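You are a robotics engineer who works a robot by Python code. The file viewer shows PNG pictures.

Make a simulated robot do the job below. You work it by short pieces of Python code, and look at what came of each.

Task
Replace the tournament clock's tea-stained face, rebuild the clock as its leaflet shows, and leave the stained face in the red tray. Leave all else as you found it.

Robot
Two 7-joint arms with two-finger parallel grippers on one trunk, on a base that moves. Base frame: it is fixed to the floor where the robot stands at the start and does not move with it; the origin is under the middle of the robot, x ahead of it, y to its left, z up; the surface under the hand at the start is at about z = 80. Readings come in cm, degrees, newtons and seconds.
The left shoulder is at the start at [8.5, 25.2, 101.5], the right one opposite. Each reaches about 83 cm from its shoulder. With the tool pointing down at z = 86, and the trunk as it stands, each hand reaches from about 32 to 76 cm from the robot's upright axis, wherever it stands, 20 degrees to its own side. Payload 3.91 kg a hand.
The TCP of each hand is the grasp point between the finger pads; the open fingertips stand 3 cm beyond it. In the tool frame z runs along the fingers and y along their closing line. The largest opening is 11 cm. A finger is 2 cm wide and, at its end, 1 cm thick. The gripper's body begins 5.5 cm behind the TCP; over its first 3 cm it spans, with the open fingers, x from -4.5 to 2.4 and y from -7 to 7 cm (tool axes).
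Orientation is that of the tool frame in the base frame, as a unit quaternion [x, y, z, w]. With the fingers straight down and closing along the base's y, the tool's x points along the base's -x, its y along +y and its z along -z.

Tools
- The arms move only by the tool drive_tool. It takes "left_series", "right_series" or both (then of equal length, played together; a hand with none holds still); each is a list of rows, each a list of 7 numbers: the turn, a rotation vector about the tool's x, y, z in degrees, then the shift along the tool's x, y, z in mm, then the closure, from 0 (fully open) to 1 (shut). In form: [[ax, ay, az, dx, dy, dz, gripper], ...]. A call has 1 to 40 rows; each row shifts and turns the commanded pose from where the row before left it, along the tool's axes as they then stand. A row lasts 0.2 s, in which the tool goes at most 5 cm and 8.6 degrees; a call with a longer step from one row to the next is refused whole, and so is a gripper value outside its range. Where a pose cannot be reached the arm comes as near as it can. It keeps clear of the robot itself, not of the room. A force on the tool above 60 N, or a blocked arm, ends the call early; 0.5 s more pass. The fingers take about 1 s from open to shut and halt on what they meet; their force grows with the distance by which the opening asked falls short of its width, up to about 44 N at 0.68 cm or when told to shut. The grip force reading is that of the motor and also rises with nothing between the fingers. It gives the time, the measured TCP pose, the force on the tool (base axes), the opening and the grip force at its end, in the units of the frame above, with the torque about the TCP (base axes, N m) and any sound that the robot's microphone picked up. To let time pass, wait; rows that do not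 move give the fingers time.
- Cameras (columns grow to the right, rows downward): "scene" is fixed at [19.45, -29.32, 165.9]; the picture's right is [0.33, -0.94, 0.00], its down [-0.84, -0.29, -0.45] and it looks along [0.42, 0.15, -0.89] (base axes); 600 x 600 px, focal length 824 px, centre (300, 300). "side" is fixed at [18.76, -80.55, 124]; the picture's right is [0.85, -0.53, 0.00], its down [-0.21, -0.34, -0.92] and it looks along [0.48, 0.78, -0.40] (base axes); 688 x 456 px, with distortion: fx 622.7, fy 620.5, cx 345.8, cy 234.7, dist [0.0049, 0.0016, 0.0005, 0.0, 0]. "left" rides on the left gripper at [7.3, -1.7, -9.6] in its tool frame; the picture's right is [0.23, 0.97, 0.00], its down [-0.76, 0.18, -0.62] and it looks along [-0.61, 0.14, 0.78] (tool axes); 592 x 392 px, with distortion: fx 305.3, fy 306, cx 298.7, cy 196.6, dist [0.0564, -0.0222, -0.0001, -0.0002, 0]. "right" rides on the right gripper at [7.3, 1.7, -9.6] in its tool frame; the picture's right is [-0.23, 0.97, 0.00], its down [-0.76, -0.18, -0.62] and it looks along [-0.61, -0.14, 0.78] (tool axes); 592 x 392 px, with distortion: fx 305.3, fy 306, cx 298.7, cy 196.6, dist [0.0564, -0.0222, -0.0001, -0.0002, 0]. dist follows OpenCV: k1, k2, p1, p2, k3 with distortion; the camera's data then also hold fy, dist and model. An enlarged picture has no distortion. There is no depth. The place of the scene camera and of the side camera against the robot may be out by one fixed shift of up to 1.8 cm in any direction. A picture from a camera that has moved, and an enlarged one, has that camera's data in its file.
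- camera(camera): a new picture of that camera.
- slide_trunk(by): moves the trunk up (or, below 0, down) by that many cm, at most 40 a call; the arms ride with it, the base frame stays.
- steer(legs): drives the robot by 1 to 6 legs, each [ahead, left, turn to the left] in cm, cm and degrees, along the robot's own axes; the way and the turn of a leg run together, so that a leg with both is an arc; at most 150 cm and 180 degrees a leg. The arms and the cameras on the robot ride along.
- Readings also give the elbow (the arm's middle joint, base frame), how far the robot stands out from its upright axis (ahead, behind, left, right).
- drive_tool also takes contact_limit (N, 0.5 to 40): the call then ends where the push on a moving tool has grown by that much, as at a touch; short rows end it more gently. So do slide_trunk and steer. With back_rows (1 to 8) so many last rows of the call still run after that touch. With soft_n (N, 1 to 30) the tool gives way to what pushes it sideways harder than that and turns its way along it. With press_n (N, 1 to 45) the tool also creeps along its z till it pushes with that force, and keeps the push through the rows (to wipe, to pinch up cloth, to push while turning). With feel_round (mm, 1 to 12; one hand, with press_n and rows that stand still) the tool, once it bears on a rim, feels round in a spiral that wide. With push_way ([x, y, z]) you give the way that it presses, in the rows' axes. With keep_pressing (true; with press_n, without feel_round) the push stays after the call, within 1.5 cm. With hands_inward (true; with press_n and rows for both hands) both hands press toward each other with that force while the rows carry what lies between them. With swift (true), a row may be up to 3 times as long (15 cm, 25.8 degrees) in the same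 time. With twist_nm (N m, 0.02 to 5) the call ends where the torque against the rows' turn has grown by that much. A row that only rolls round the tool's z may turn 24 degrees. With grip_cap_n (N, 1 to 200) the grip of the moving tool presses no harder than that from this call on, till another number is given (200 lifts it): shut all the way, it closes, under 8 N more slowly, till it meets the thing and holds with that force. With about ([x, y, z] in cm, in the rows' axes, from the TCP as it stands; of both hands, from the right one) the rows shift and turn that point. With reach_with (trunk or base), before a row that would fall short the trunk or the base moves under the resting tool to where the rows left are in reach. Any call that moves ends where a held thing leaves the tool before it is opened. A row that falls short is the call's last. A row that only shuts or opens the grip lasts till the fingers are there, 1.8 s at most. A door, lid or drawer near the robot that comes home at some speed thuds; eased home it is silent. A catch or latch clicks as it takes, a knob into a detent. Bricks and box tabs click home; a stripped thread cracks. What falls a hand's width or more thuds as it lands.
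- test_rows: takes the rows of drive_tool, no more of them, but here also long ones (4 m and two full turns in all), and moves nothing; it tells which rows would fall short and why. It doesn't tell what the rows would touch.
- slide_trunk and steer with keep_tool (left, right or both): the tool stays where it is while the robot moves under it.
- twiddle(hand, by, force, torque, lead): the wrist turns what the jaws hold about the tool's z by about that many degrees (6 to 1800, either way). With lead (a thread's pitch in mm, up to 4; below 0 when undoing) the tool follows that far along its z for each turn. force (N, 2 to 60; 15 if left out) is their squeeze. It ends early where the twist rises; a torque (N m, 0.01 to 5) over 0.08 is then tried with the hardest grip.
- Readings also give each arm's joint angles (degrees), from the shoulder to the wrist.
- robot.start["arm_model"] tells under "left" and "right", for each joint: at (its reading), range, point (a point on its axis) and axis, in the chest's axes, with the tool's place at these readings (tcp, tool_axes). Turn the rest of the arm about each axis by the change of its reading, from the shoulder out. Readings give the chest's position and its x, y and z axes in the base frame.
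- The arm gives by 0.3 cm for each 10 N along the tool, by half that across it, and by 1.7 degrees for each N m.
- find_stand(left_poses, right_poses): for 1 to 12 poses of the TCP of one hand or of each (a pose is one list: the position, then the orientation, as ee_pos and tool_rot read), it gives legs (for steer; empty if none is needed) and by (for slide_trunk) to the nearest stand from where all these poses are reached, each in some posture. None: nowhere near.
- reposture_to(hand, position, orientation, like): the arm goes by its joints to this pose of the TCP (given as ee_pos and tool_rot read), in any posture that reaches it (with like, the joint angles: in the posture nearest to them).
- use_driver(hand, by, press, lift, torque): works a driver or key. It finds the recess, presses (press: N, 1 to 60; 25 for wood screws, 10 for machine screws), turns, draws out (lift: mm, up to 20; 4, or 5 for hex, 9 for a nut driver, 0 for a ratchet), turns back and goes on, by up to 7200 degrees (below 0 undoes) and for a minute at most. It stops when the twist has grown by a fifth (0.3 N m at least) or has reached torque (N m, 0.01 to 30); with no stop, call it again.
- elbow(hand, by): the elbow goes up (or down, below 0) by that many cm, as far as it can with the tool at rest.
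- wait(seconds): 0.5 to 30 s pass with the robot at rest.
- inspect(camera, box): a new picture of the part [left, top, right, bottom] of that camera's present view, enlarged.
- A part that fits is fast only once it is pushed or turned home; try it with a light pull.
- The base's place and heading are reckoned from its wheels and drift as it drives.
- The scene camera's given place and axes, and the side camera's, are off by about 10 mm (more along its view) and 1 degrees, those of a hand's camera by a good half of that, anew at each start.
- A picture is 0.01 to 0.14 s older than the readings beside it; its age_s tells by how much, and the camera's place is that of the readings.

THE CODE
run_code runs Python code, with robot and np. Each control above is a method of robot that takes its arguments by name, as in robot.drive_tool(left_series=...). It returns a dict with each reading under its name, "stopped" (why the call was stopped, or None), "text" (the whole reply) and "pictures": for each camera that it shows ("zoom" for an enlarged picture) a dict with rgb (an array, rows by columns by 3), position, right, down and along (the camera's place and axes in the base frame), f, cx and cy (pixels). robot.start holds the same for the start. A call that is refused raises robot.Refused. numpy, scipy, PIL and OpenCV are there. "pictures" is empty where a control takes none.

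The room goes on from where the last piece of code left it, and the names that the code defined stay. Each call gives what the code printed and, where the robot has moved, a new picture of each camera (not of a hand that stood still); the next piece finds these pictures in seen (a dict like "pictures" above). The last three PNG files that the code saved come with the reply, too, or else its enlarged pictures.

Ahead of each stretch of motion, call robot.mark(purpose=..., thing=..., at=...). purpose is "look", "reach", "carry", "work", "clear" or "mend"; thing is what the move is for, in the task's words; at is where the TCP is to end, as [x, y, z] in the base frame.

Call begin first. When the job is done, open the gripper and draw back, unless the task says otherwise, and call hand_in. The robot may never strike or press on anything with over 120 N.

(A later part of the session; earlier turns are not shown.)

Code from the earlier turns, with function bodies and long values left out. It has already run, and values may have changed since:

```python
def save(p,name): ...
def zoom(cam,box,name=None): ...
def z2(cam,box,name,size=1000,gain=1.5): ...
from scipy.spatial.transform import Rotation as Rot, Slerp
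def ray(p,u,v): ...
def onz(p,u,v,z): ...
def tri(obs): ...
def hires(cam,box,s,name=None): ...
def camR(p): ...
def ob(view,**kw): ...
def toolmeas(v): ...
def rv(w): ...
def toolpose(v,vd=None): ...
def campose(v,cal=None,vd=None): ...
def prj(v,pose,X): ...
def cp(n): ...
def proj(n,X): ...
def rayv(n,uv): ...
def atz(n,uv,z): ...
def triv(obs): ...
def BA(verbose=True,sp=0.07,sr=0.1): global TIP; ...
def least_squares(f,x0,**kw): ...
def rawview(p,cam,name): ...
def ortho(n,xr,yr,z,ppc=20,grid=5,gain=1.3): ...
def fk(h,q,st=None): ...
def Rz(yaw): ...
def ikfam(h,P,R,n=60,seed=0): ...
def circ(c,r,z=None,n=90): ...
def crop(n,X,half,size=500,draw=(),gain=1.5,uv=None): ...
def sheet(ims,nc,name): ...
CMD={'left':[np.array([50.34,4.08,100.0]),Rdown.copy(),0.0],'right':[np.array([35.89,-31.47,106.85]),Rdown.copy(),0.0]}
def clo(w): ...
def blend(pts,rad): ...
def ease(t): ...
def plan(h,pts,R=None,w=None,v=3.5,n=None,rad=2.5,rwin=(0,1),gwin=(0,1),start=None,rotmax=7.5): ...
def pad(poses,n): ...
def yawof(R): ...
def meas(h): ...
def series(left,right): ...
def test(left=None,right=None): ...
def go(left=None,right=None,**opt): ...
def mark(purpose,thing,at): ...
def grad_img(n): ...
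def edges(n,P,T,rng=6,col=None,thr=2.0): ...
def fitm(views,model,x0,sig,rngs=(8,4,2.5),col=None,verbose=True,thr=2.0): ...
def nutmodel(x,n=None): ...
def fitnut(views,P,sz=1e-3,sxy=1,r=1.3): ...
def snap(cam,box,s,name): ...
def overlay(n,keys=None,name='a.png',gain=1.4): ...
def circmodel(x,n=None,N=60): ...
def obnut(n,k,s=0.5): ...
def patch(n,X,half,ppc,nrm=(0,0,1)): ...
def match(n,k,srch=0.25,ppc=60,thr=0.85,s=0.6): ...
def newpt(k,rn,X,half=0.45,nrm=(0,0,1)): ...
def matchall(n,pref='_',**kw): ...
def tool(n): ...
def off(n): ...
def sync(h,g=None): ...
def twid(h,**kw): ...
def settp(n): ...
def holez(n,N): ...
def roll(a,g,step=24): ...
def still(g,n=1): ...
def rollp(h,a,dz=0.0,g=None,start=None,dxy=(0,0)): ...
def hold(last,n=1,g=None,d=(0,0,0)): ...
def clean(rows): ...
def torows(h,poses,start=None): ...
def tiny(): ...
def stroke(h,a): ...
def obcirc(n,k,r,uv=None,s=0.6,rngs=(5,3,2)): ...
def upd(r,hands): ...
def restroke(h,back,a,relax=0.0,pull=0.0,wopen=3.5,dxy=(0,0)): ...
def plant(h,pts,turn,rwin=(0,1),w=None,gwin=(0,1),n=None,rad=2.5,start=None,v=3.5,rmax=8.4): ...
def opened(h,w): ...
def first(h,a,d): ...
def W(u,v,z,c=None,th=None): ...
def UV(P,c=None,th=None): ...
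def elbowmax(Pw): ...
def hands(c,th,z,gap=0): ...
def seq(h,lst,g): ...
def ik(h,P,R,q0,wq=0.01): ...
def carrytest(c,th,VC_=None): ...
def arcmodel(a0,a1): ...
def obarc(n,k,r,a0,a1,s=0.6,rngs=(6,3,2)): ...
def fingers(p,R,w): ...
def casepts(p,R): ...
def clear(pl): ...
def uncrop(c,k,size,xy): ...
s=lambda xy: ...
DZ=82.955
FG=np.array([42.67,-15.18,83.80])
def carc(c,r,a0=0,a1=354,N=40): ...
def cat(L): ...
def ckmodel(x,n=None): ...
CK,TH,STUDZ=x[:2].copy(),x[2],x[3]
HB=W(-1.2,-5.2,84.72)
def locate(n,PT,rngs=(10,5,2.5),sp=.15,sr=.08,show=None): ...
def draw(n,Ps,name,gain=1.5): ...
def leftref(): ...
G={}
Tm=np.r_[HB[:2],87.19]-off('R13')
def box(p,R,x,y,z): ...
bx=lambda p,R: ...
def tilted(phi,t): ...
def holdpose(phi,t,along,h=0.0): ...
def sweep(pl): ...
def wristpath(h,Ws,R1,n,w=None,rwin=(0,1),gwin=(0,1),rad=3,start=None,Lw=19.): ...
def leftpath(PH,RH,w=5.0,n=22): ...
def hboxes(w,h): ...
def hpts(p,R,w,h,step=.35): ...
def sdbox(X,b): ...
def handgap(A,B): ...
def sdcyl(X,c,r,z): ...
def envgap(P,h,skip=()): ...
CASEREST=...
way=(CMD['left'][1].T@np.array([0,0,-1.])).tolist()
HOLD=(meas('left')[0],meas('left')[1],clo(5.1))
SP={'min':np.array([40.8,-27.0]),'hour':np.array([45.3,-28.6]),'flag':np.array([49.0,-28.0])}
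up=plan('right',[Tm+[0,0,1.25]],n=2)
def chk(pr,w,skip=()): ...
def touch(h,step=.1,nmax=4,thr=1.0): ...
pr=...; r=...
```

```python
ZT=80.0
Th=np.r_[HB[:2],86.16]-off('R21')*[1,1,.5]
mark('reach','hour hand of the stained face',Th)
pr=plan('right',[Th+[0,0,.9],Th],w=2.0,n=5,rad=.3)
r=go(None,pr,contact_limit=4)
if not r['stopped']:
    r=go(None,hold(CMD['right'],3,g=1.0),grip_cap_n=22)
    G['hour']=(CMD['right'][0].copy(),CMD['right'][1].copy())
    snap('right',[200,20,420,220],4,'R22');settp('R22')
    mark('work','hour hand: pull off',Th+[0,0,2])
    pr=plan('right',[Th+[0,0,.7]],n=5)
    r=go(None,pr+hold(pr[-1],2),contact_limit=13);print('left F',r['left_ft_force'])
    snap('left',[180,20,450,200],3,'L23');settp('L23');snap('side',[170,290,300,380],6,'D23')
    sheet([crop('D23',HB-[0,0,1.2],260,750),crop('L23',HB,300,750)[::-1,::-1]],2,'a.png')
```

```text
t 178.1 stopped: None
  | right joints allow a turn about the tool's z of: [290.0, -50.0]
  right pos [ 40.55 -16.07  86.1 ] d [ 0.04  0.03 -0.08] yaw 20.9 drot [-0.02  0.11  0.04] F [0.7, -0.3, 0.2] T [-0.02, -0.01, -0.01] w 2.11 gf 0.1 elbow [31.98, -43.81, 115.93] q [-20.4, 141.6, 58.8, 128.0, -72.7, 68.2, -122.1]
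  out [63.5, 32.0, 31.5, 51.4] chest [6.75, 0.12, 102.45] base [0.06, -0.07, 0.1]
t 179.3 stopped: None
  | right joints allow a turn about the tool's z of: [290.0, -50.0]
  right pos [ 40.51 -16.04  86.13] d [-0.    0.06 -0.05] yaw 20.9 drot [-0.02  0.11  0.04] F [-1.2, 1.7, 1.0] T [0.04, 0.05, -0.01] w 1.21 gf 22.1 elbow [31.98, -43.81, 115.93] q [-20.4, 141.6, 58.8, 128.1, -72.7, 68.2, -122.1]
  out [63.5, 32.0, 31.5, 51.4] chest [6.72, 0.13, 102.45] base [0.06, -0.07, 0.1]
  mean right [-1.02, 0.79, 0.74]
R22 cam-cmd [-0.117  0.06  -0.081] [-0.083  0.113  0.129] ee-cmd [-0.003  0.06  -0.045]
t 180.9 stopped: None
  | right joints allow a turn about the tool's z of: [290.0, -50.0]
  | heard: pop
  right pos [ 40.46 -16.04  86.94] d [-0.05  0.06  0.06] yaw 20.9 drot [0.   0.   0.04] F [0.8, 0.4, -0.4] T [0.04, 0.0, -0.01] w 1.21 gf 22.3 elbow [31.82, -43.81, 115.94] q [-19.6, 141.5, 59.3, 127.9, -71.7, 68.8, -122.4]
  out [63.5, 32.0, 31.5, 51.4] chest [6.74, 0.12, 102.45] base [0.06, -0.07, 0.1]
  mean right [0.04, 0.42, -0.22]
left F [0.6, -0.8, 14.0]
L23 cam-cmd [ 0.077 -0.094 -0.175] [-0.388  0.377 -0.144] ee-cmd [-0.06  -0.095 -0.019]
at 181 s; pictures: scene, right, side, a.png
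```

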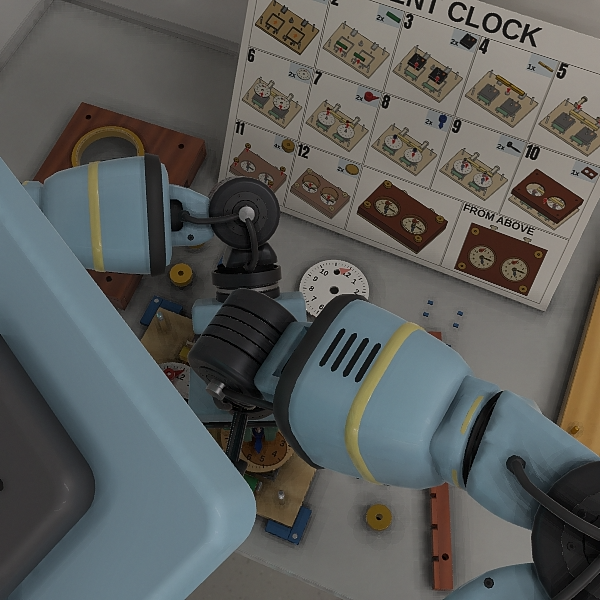

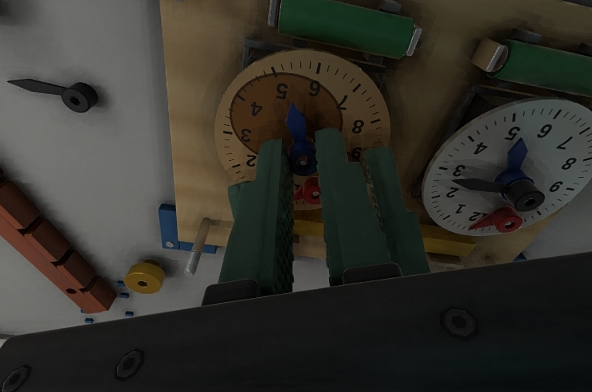

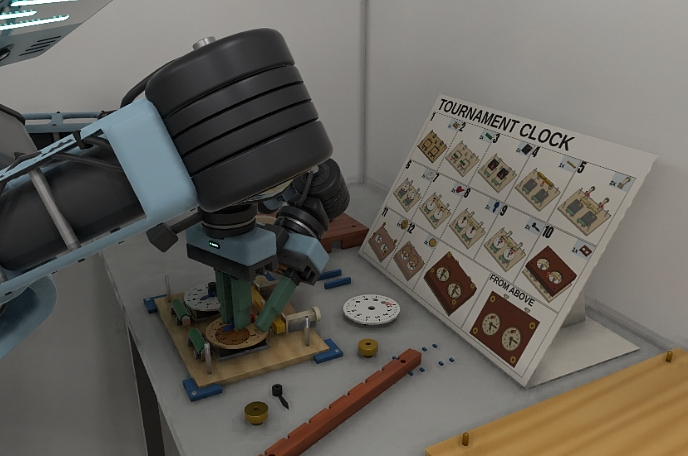

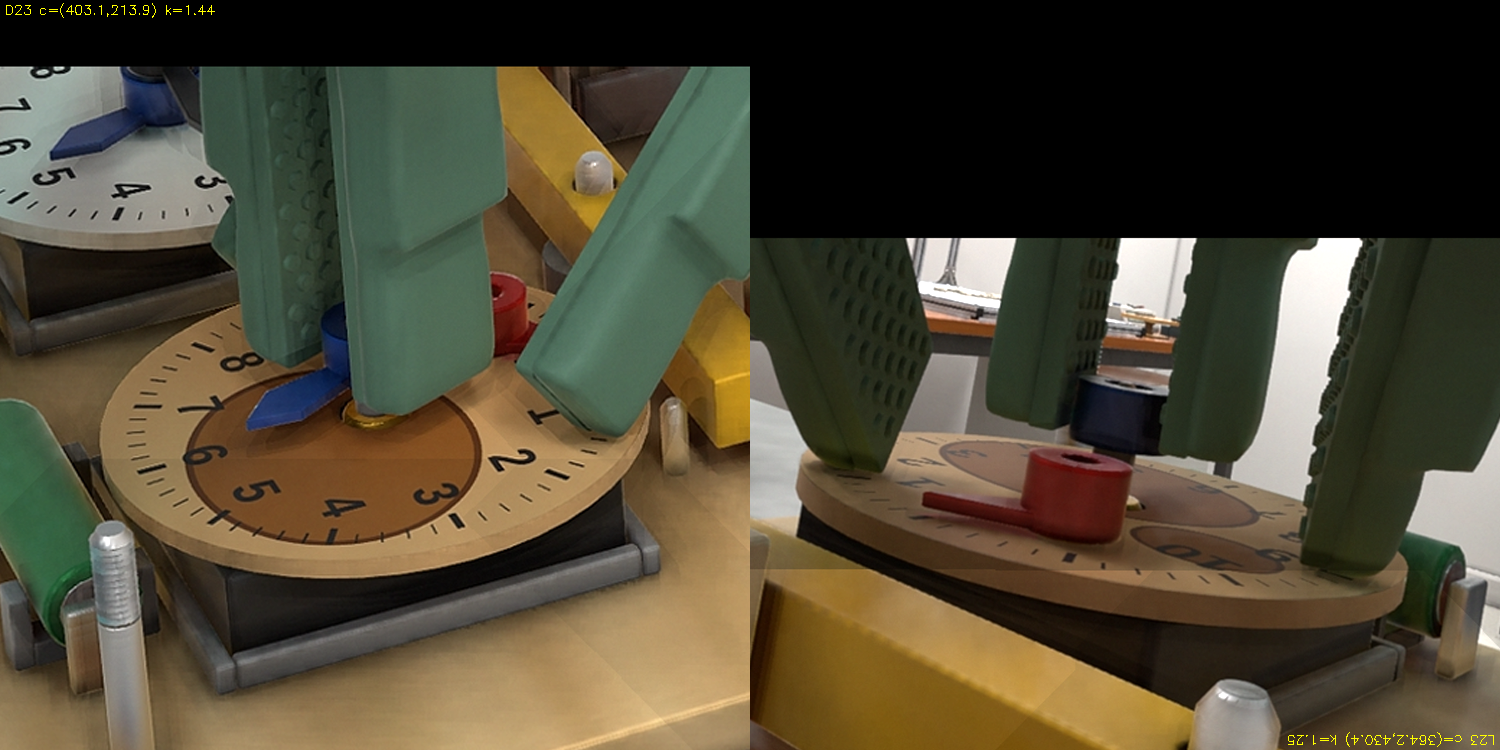

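```python
up=plan('right',[Th+[0,0,1.8]],n=3)
pr=up+plan('right',[Th+[0,0,2.6],[39.3,-18.3,89.2],[42,-25,89.2],[*SP['hour'],88],[*SP['hour'],83.5]],n=12,rad=[.6,2,3,2],start=up[-1])
pr+=plan('right',[[*SP['hour'],83.08]],n=3,start=pr[-1])
if chk(pr,1.3,('hubR',)):
    mark('carry','hour hand to the table',pr[-1][0]);r=go(None,pr+hold(pr[-1],3));print('left F',r['left_ft_force'])
    if r['right_mean force'][2]<.8: touch('right',.1,2,.8)
    G['hour_t']=(CMD['right'][0].copy(),CMD['right'][1].copy())
snap('scene',[200,380,320,500],6,'S24');snap('right',[220,70,370,200],5,'R24');settp('R24')
print(fitm(['S24'],circmodel,[*FG,.6],[.2,.2,1e-3,.02],rngs=(4,3,2)))
save(crop('S24',W(-1.2,-5.2,83.5),290,800),'a.png')
```

```text
hand gap 0.76 env ('table', np.float64(-0.02))
every row is in reach
t 185.2 stopped: None
  | right joints allow a turn about the tool's z of: [330.0, -20.0]
  right pos [ 45.27 -28.56  83.  ] d [-0.03  0.04 -0.08] yaw 20.9 drot [0.   0.   0.04] F [0.9, 0.0, 1.2] T [0.0, -0.03, 0.0] w 1.21 gf 22.3 elbow [26.8, -51.83, 110.69] q [-22.8, 123.4, 51.9, 120.7, -80.0, 72.7, -144.2]
  out [63.5, 31.9, 31.5, 59.4] chest [6.66, -0.02, 102.54] base [0.06, -0.07, 0.1]
  mean right [0.41, -0.11, 1.22]
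left F [-0.1, -0.7, 14.2]
R24 cam-cmd [-0.154 -0.018 -0.064] [-0.057 -0.056  0.031] ee-cmd [-0.03  0.04 -0.08]
 fit ['S24'] [ 42.628 -15.171  83.8     0.602] n 60 med 0.20
[ 42.628 -15.171  83.8     0.602]
at 185 s; pictures: scene, right, side, a.png
```

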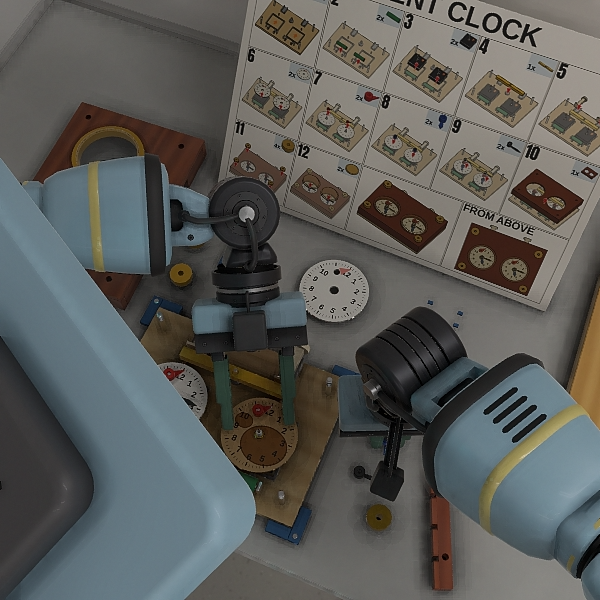

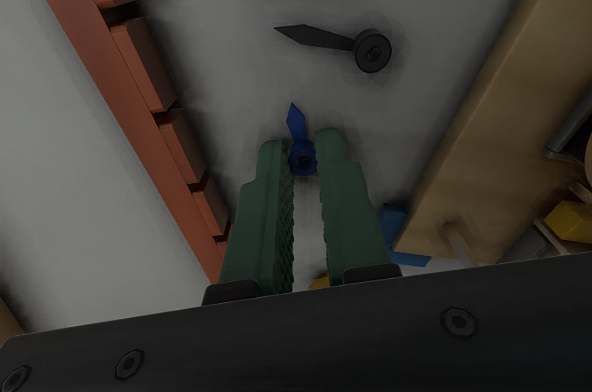

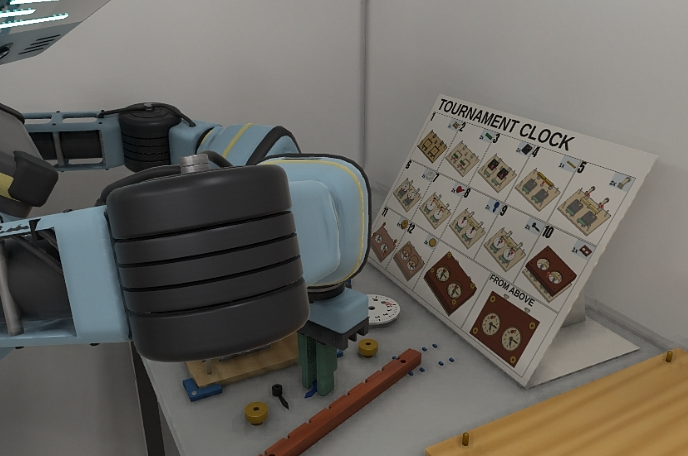

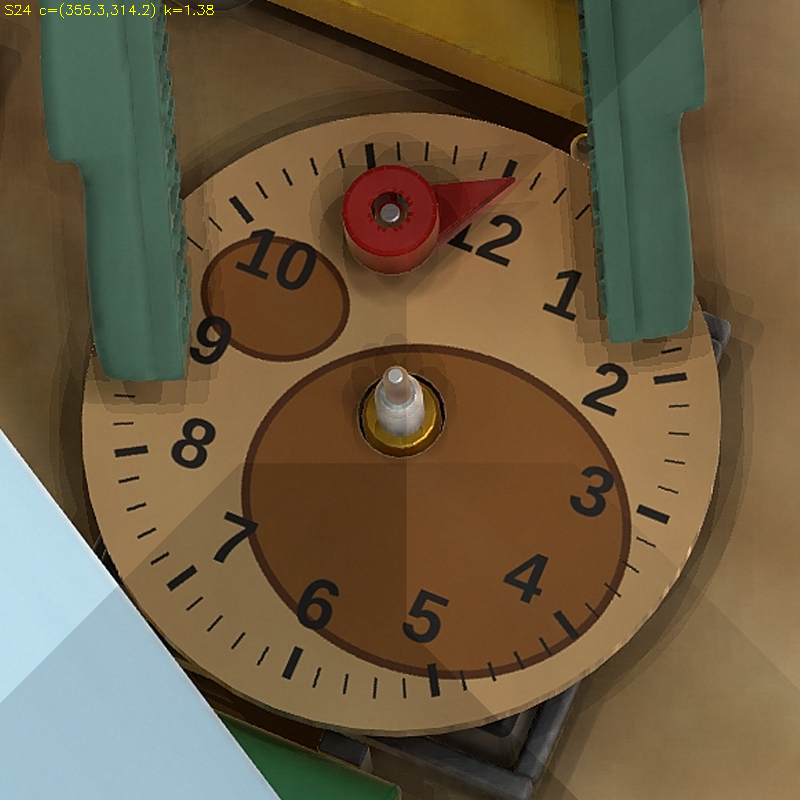

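```python
FG=np.array([42.63,-15.17,83.80]);YF=24.0
def flagpose(t,z=83.3):
    R=tilted(YF+180,t);return np.r_[FG[:2],z]+np.array([np.cos(np.radians(YF)),np.sin(np.radians(YF)),0])*.1-R[:,2]*3,R
o=opened('right',2.2)
for t in(10,14,18):
    PF,RF=flagpose(t);back=-np.array([np.cos(np.radians(YF)),np.sin(np.radians(YF)),0])
    pr=o+plan('right',[[*SP['hour'],89.2],[39.5,-20,89.3],PF+back*2.2+[0,0,2.4],PF+[0,0,1.5]+back*.3],R=RF,w=1.7,rwin=(.25,.75),gwin=(.3,.6),n=15,rad=[2.5,2,1],start=o[-1])
    full=pr+[(PF,RF,clo(1.7))]
    print(t,[float(handgap(HOLD,P)[0]) for P in full[-7:]],handgap(HOLD,full[-1]),[envgap(P,'right',('hubR','flagR','table')) for P in full[-5:]])
    test(None,full)
tiny()
```

```text
10 [1.88, 1.19, 0.58, 0.69, 0.68, 0.68, 0.17] (np.float64(0.17), 7) [('dialR', np.float64(2.56)), ('dialR', np.float64(2.11)), ('dialR', np.float64(1.79)), ('dialR', np.float64(1.67)), ('dialR', np.float64(0.17))]
every row is in reach
14 [1.88, 1.23, 0.61, 0.69, 0.69, 0.68, 0.23] (np.float64(0.23), 1) [('dialR', np.float64(2.5)), ('dialR', np.float64(2.04)), ('dialR', np.float64(1.72)), ('dialR', np.float64(1.6)), ('dialR', np.float64(0.1))]
every row is in reach
18 [1.89, 1.29, 0.64, 0.69, 0.69, 0.68, 0.24] (np.float64(0.24), 1) [('dialR', np.float64(2.44)), ('dialR', np.float64(1.97)), ('dialR', np.float64(1.65)), ('dialR', np.float64(1.54)), ('dialR', np.float64(0.04))]
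every row is in reach
at 185 s; pictures: scene, side, a.png
```

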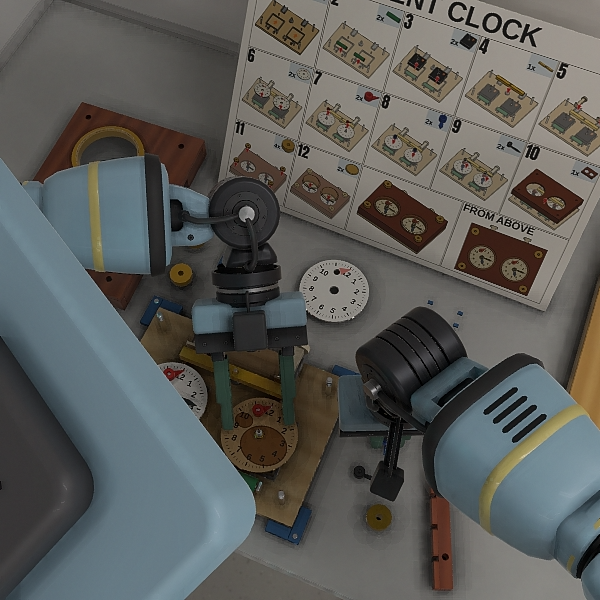

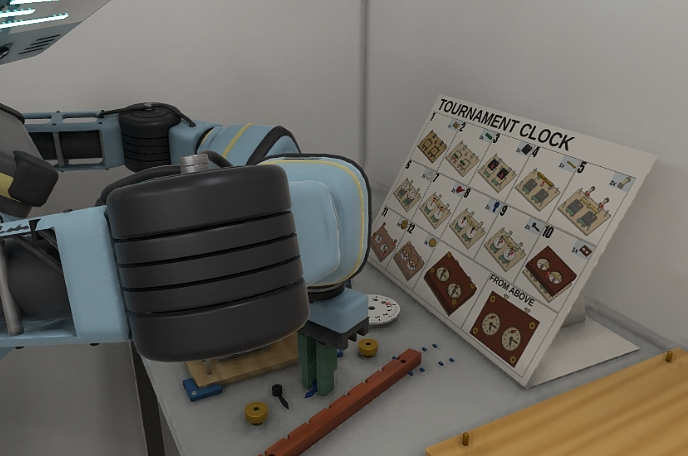

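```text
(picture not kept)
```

```python
PF,RF=flagpose(13,83.33)
pr=o+plan('right',[[*SP['hour'],89.2],[39.5,-20,89.3],PF+back*2.2+[0,0,2.4],PF+[0,0,1.3]+back*.2],R=RF,w=1.7,rwin=(.25,.75),gwin=(.3,.6),n=15,rad=[2.5,2,1],start=o[-1])
mark('reach','red flag of the stained face',pr[-1][0]);r=go(None,pr)
snap('right',[150,0,592,250],4,'R25');settp('R25')
DC=np.r_[fitm(['S24'],arcmodel(120,330),[*HB[:2],DZ,4.0],[.2,.2,1e-3,1e-3],rngs=(5,3,2))[:3]]
M=cat([carc(FG,.6),carc(DC,4,130,290,60)])
p,R=locate('R25',M);draw('R25',[M[0],fingers(p,R,1.7)],'a.png');print(r['left_ft_force'])
```

```text
t 189.0 stopped: None
  | right joints allow a turn about the tool's z of: [290.0, -50.0]
  right pos [ 41.78 -15.45  87.57] d [-0.14  0.04  0.02] yaw 24.0 drot [-0.29  0.02 -0.1 ] F [0.5, 0.1, 0.4] T [-0.02, 0.01, -0.01] w 1.73 gf 0.0 elbow [30.79, -45.5, 115.39] q [-19.9, 137.8, 60.4, 133.4, -85.8, 63.6, -117.6]
  out [63.5, 31.9, 31.5, 53.1] chest [6.77, 0.01, 102.85] base [0.06, -0.07, 0.1]
R25 cam-cmd [-0.214 -0.029 -0.039] [-0.297  0.018  0.048] ee-cmd [-0.142  0.035  0.017]
 fit ['S24'] [ 40.432 -16.111  82.955   4.   ] n 45 med 0.21
 locate R25 n 73 med 0.40 vd [-0.098 -0.059 -0.024 -0.001  0.008 -0.001] tool [ 41.753 -15.526  87.538] off [-0.169 -0.041 -0.015] rot [-0.296  0.029 -0.026]
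[0.4, -0.3, 15.4]
at 189 s; pictures: scene, right, side, a.png
```

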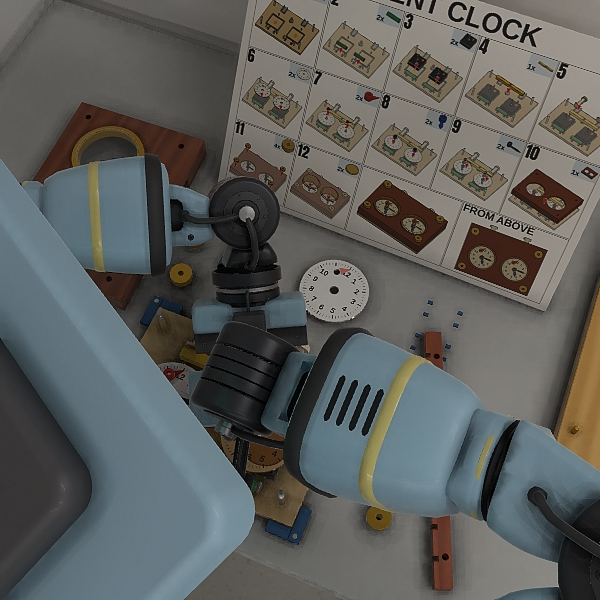

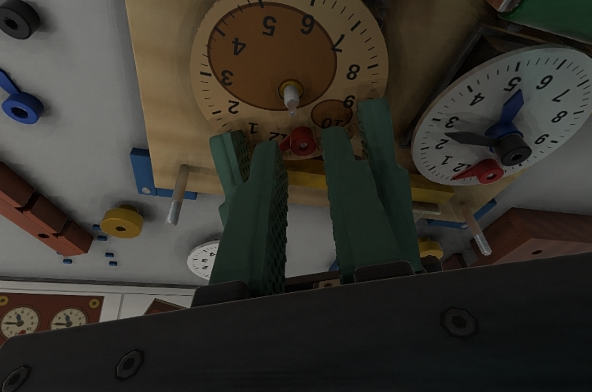

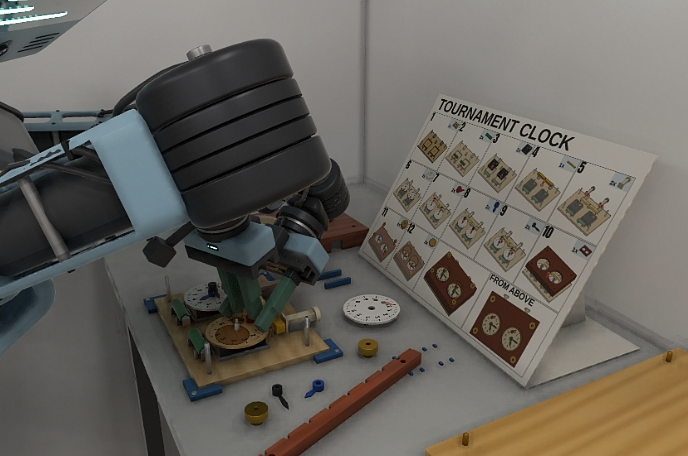

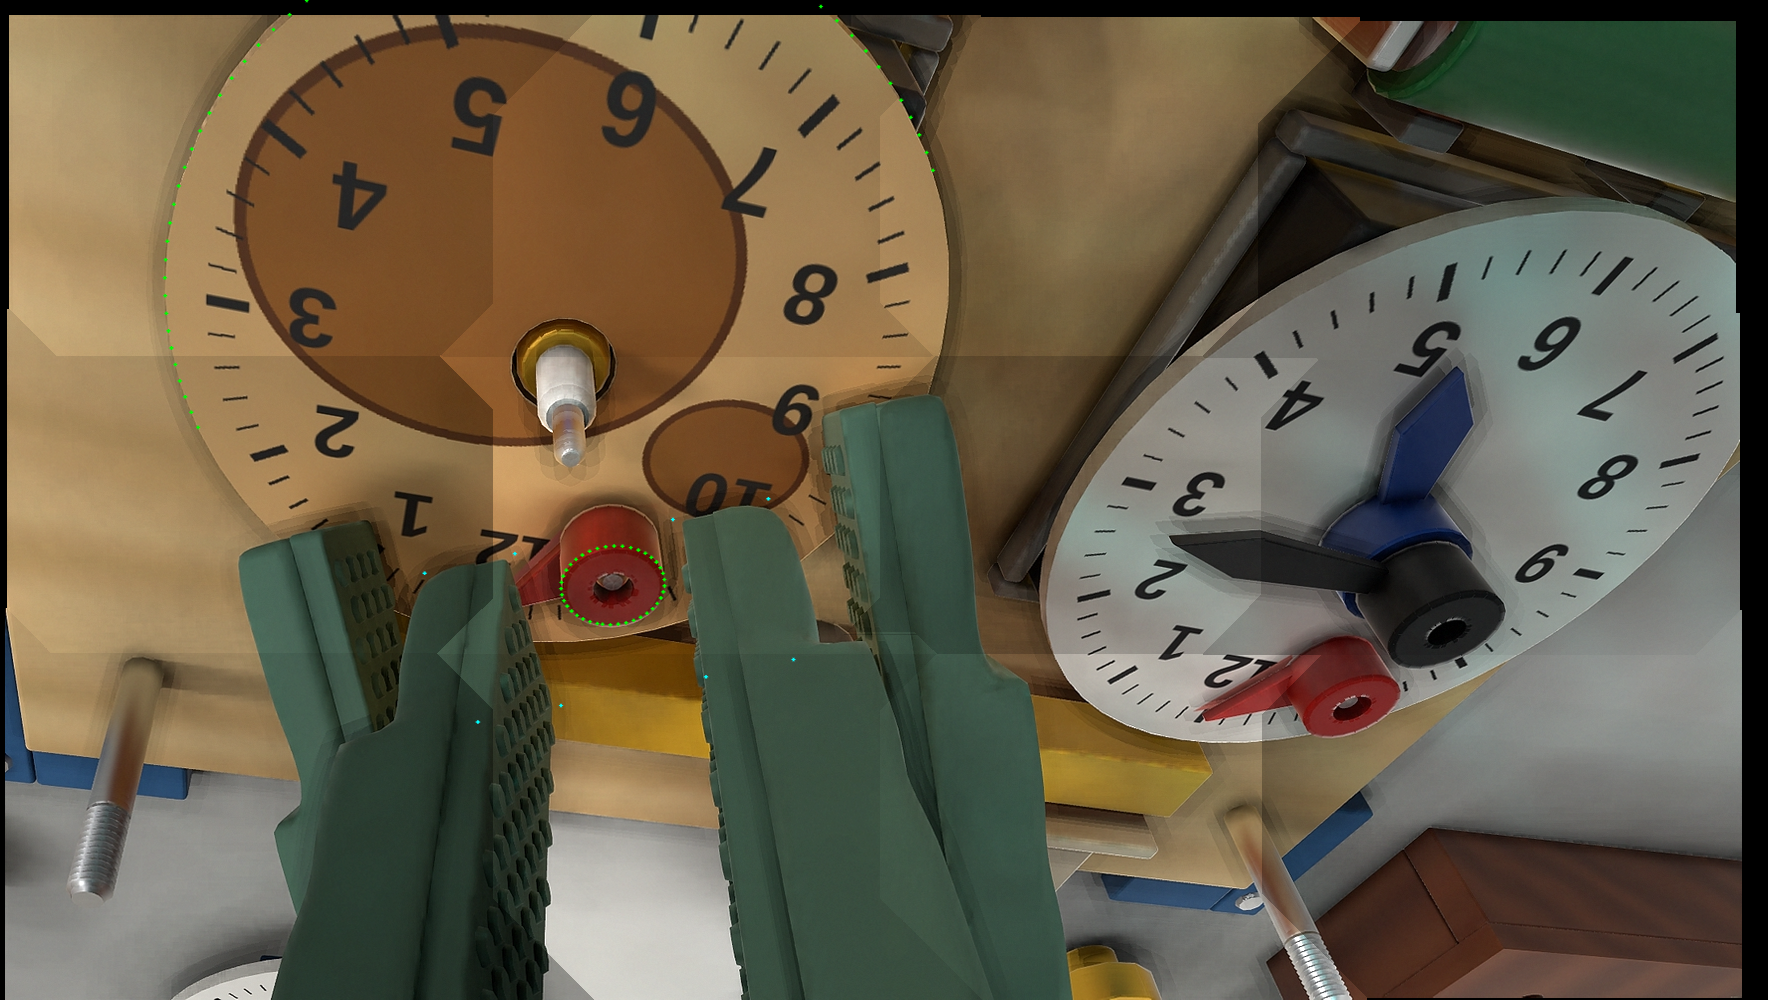

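```python
Tf=PF-off('R25')+back*.1
pr=plan('right',[Tf+[0,0,.7],Tf],n=5,rad=.3)
r=go(None,pr,contact_limit=4)
if not r['stopped']:
    r=go(None,hold(CMD['right'],3,g=1.0),grip_cap_n=22)
    G['flag']=(CMD['right'][0].copy(),CMD['right'][1].copy())
    snap('right',[200,20,420,220],4,'R26');settp('R26')
    mark('work','red flag: pull off',Tf+[0,0,1.2])
    pr=plan('right',[Tf+[0,0,.6]],n=5)
    r=go(None,pr+hold(pr[-1],2),contact_limit=13);print('left F',r['left_ft_force'])
    snap('left',[180,20,450,200],3,'L27');settp('L27');snap('side',[170,290,300,380],6,'D27')
    sheet([crop('D27',HB-[0,0,1.2],260,750),crop('L27',HB,300,750)[::-1,::-1]],2,'a.png')
```

```text
t 190.3 stopped: None
  | right joints allow a turn about the tool's z of: [290.0, -50.0]
  right pos [ 42.13 -15.39  86.35] d [-0.05  0.01  0.08] yaw 24.0 drot [-0.29  0.02 -0.1 ] F [0.6, 0.0, 0.8] T [0.02, 0.0, -0.02] w 1.73 gf 0.1 elbow [31.24, -45.39, 115.3] q [-21.3, 138.6, 59.3, 133.2, -88.0, 62.4, -116.6]
  out [63.5, 31.9, 31.5, 52.8] chest [6.77, 0.01, 102.85] base [0.06, -0.07, 0.1]
t 191.5 stopped: None
  | right joints allow a turn about the tool's z of: [290.0, -50.0]
  right pos [ 42.15 -15.36  86.12] d [-0.03  0.04 -0.15] yaw 24.0 drot [-0.25 -0.2  -0.1 ] F [1.8, -1.4, -0.2] T [-0.01, -0.01, -0.04] w 1.05 gf 20.6 elbow [31.65, -45.22, 115.39] q [-21.3, 138.7, 59.2, 133.2, -88.4, 62.4, -116.3]
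  out [63.5, 31.9, 31.5, 52.8] chest [6.78, 0.0, 102.85] base [0.06, -0.07, 0.1]
  mean right [0.88, 0.05, 0.09]
R26 cam-cmd [ 0.085 -0.02  -0.142] [-0.382 -0.268 -0.003] ee-cmd [-0.033  0.043 -0.149]
t 193.1 stopped: None
  | right joints allow a turn about the tool's z of: [290.0, -50.0]
  | heard: pop
  right pos [ 41.95 -15.35  86.87] d [-0.23  0.05  0.  ] yaw 24.0 drot [-0.27 -0.09 -0.1 ] F [0.4, 0.1, 0.4] T [0.05, -0.01, 0.01] w 1.05 gf 20.7 elbow [31.09, -45.27, 115.8] q [-20.4, 138.4, 59.6, 133.2, -87.0, 62.9, -117.1]
  out [63.5, 31.9, 31.5, 52.9] chest [6.77, 0.01, 102.85] base [0.06, -0.07, 0.1]
  mean right [-0.21, 0.19, -0.26]
left F [0.4, 0.1, 14.9]
L27 cam-cmd [ 0.091 -0.09  -0.177] [-0.388  0.418 -0.112] ee-cmd [-0.05  -0.085 -0.019]
at 193 s; pictures: scene, right, side, a.png
```

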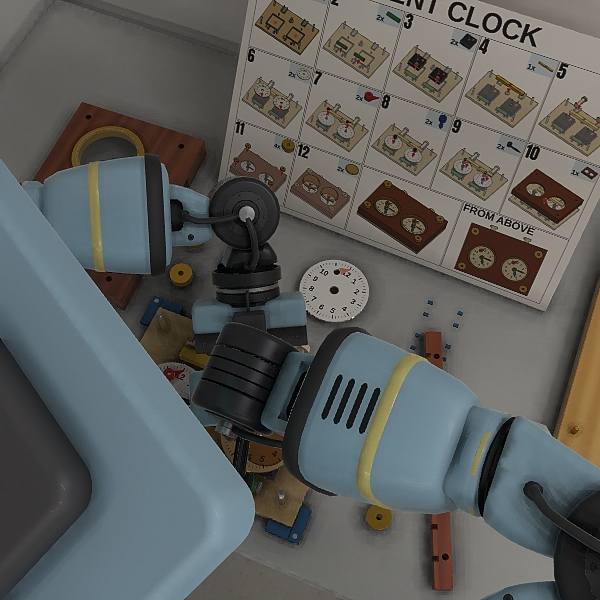

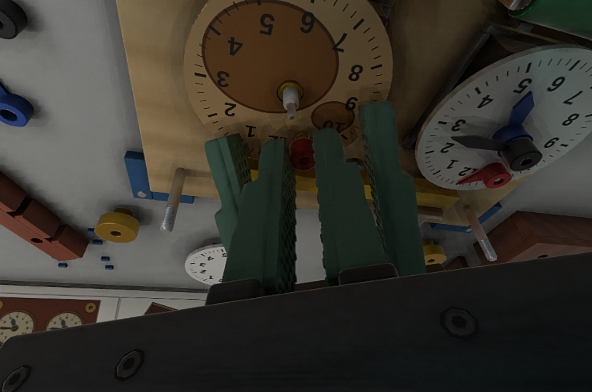

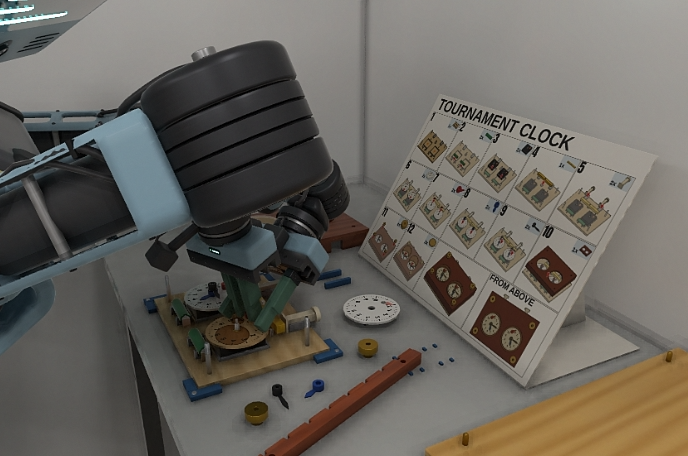

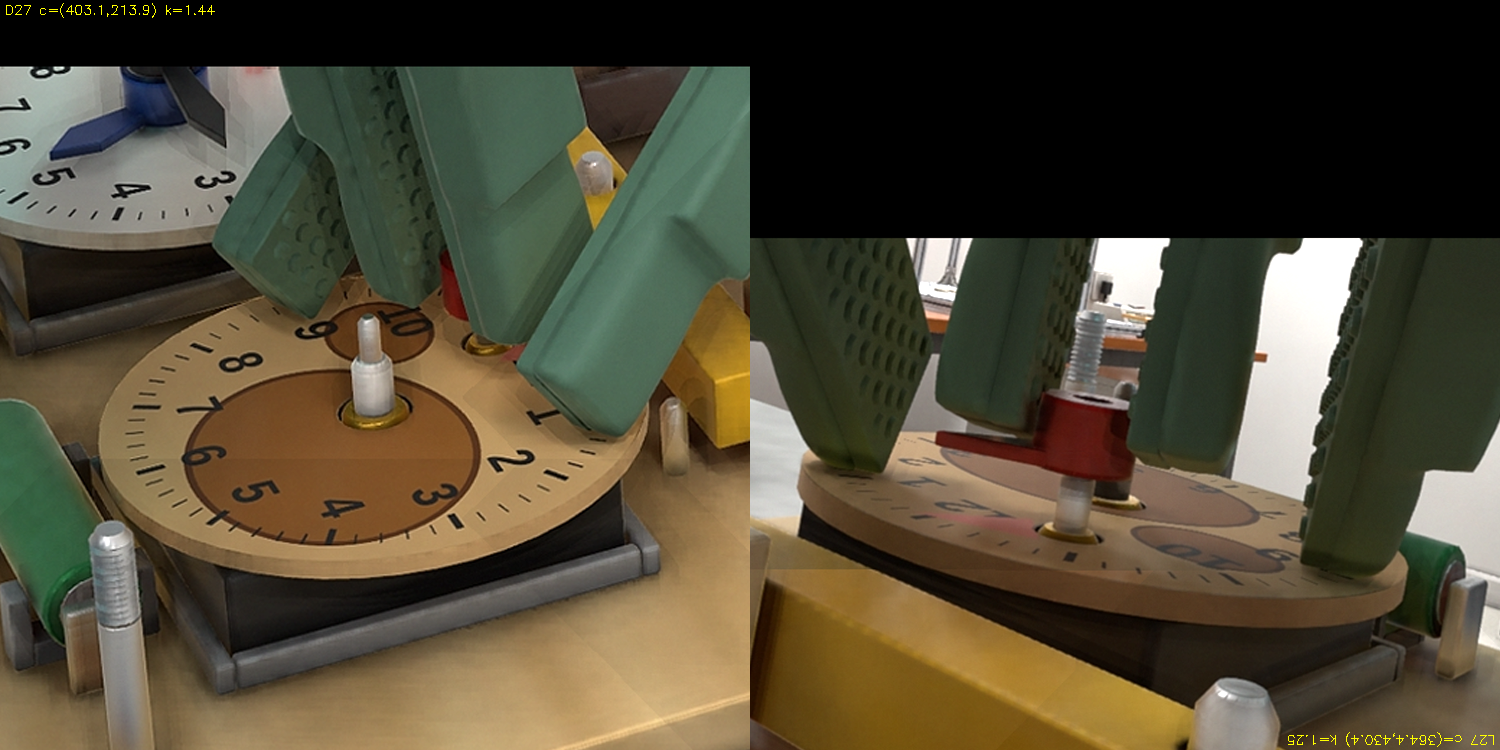

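```python
dF=Tf[:2]-FG[:2];SP['flag']=np.array([49.2,-27.9]);tp=SP['flag']+dF
up=plan('right',[Tf+[0,0,1.3]],n=2)
pr=up+plan('right',[Tf+[0,0,2.5],Tf+back*2.5+[0,0,2.9],[39.5,-20,89.3],[tp[0]-3,tp[1]+1,89.3],[*tp,87],[*tp,83.7]],n=14,rad=[.8,1,2,3,1.5],start=up[-1])
pr+=plan('right',[[*tp,83.22]],n=3,start=pr[-1])
# left: the press crept its aim down by about 3 mm
CMD['left'][0]=CMD['left'][0]+[0,0,-.3]
pL,RLh,gL=CMD['left'];Wf=pL-RLh[:,2]*19
Rmid=Rot.from_rotvec(Rot.from_matrix(CASEREST[1]@RLh.T).as_rotvec()*.5).as_matrix()@RLh
pl=[CMD['left']]*8
lift=plan('left',[pL+[0,0,1.0],pL-RLh[:,2]*1.5+[0,0,1.8]],n=3,rad=.5)
pl=pl+lift+wristpath('left',[Wf+[1.5,2.5,6],[62.5,6,108.5]],Rmid,14,rwin=(.1,1),rad=3,start=lift[-1])
n=max(len(pl),len(pr));A,B=pad(pl,n),pad(pr,n)
print([float(handgap(a,(b[0],b[1],clo(1.2)))[0]) for a,b in zip(A,B)][:14],min([envgap(a,'left',('dialR','plung')) for a in A[8:]],key=lambda t:t[1]),min([envgap((b[0],b[1],clo(1.2)),'right',('hubR','flagR','table','fbl')) for b in B],key=lambda t:t[1]),sweep(pl)[:,4].max(),A[-1][0])
if 'every row' in test(pl,pr)['text']:
    mark('carry','red flag to the table',pr[-1][0]);r=go(pl,pr)
    if r['right_mean force'][2]<.8: touch('right',.08,2,.8)
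    G['flag_t']=(CMD['right'][0].copy(),CMD['right'][1].copy())
```

```text
[0.74, 0.83, 0.83, 0.84, 1.09, 1.68, 2.22, 2.08, 2.8, 4.85, 5.65, 5.23, 5.42, 5.87] ('fbl', np.float64(1.3)) ('dialR', np.float64(1.12)) 28.603567921565407 [53.237  6.399 91.916]
every row is in reach
t 198.5 stopped: None
  | left joints allow a turn about the tool's z of: [200.0, -170.0]
  | right joints allow a turn about the tool's z of: [310.0, -20.0]
  left pos [53.26  6.22 91.45] d [ 0.02 -0.18 -0.47] yaw 147.4 drot [ 0.14 -0.08 -0.01] F [-0.4, 0.3, -0.7] T [0.01, 0.02, 0.03] w 5.11 gf 0.0 elbow [41.26, 28.3, 108.39] q [137.3, 10.3, -100.4, 63.2, -52.8, 107.1, 25.5]
  right pos [ 48.67 -28.21  83.24] d [-0.08 -0.08  0.02] yaw 24.1 drot [-0.17 -0.07  0.02] F [-0.1, 0.8, 1.8] T [0.01, -0.02, -0.02] w 1.05 gf 20.4 elbow [25.73, -52.43, 109.74] q [-23.3, 120.8, 51.8, 121.4, -89.1, 62.6, -145.6]
  out [68.7, 31.9, 35.6, 60.3] chest [6.85, -0.02, 102.67] base [0.06, -0.07, 0.1]
Traceback (most recent call last):
  File "code68", line 17, in <module>
    if r['right_mean force'][2]<.8: touch('right',.08,2,.8)
       ~^^^^^^^^^^^^^^^^^^^^
KeyError: 'right_mean force'
at 199 s; pictures: scene, right, left, side
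```

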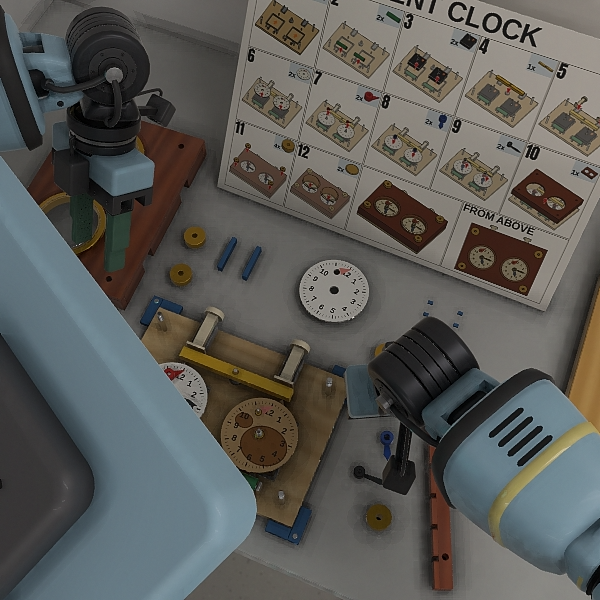

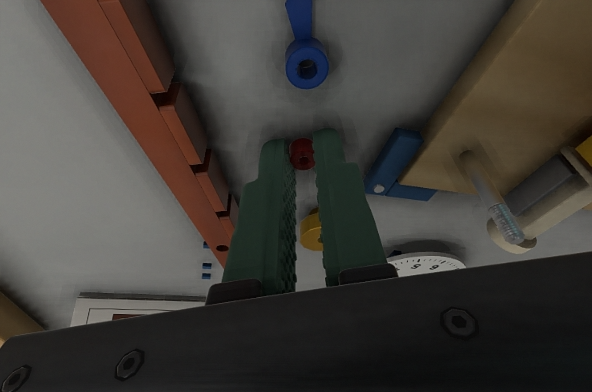

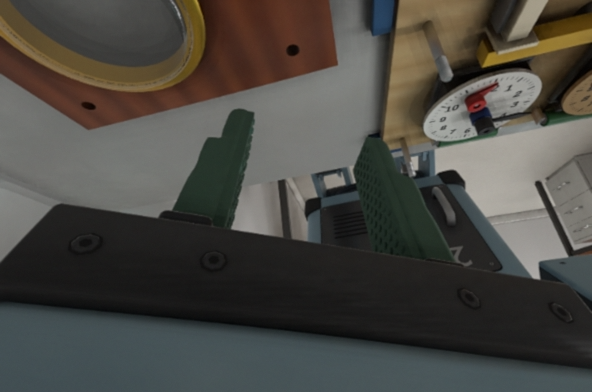

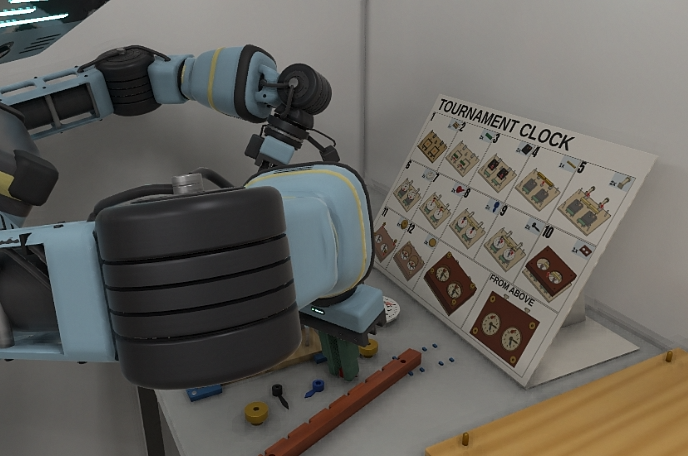

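```python
G['flag_t']=(CMD['right'][0].copy(),CMD['right'][1].copy());CMD['left'][0]=CMD['left'][0]+[0,-.08,-.45]
snap('scene',[200,380,320,500],6,'S28');snap('scene',[280,240,390,340],6,'S28f');snap('right',[230,20,380,200],5,'R28');settp('R28')
DC=fitm(['S28'],arcmodel(-100,110),[*HB[:2],DZ,4.0],[.2,.2,1e-3,1e-3],rngs=(5,3,2))[:3]
o=opened('right',2.1)
pr=o+plan('right',[[*tp,89.0],[*DC[:2],89.0],[*DC[:2],86.9]],R=Rz(TH),w=8.8,rwin=(.25,.8),gwin=(.25,.75),n=13,rad=[2.5,1.2],start=o[-1])
print([envgap(P,'right',('table','flagR')) for P in pr[3:]])
if 'every row' in test(None,pr)['text']:
    mark('reach','stained face',pr[-1][0]);r=go(None,pr)
    snap('right',[130,0,592,250],4,'R29');settp('R29')
    M=cat([carc(DC,4,130,230,40),carc(DC,4,-50,50,30),carc(DC,.53)]+leftref()[:2])
    p,R=locate('R29',M);draw('R29',[M[0],fingers(p,R,8.8)],'a.png')
```

```text
R28 cam-cmd [-0.033  0.06  -0.025] [-0.122 -0.009  0.094] ee-cmd [-0.083 -0.077  0.02 ]
 fit ['S28'] [ 40.404 -16.123  82.955   4.   ] n 49 med 0.19
[('pFR', np.float64(3.24)), ('stud2', np.float64(4.07)), ('stud2', np.float64(2.2)), ('stud2', np.float64(1.25)), ('rocker', np.float64(2.77)), ('hubR', np.float64(1.75)), ('hubR', np.float64(1.88)), ('hubR', np.float64(3.02)), ('dialR', np.float64(2.31)), ('dialR', np.float64(1.36)), ('dialR', np.float64(1.02))]
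every row is in reach
t 202.7 stopped: None
  | right joints allow a turn about the tool's z of: [270.0, -70.0]
  right pos [ 40.28 -16.23  86.81] d [-0.12 -0.11 -0.09] yaw -3.2 drot [ 0.11 -0.12 -0.04] F [0.5, 0.9, -0.8] T [0.01, -0.01, 0.0] w 8.83 gf 0.0 elbow [31.97, -44.64, 115.2] q [-22.3, 140.1, 62.1, 128.4, -73.3, 70.9, -97.3]
  out [68.7, 31.9, 35.6, 52.0] chest [6.85, -0.03, 102.64] base [0.06, -0.07, 0.1]
R29 cam-cmd [-0.094 -0.053 -0.064] [0.003 0.031 0.034] ee-cmd [-0.124 -0.107 -0.09 ]
 locate R29 n 150 med 0.26 vd [-0.072 -0.027  0.074 -0.001  0.001  0.001] tool [ 40.271 -16.204  86.929] off [-0.134 -0.08   0.029] rot [ 0.056 -0.042 -0.001]
at 203 s; pictures: scene, right, side, a.png
```

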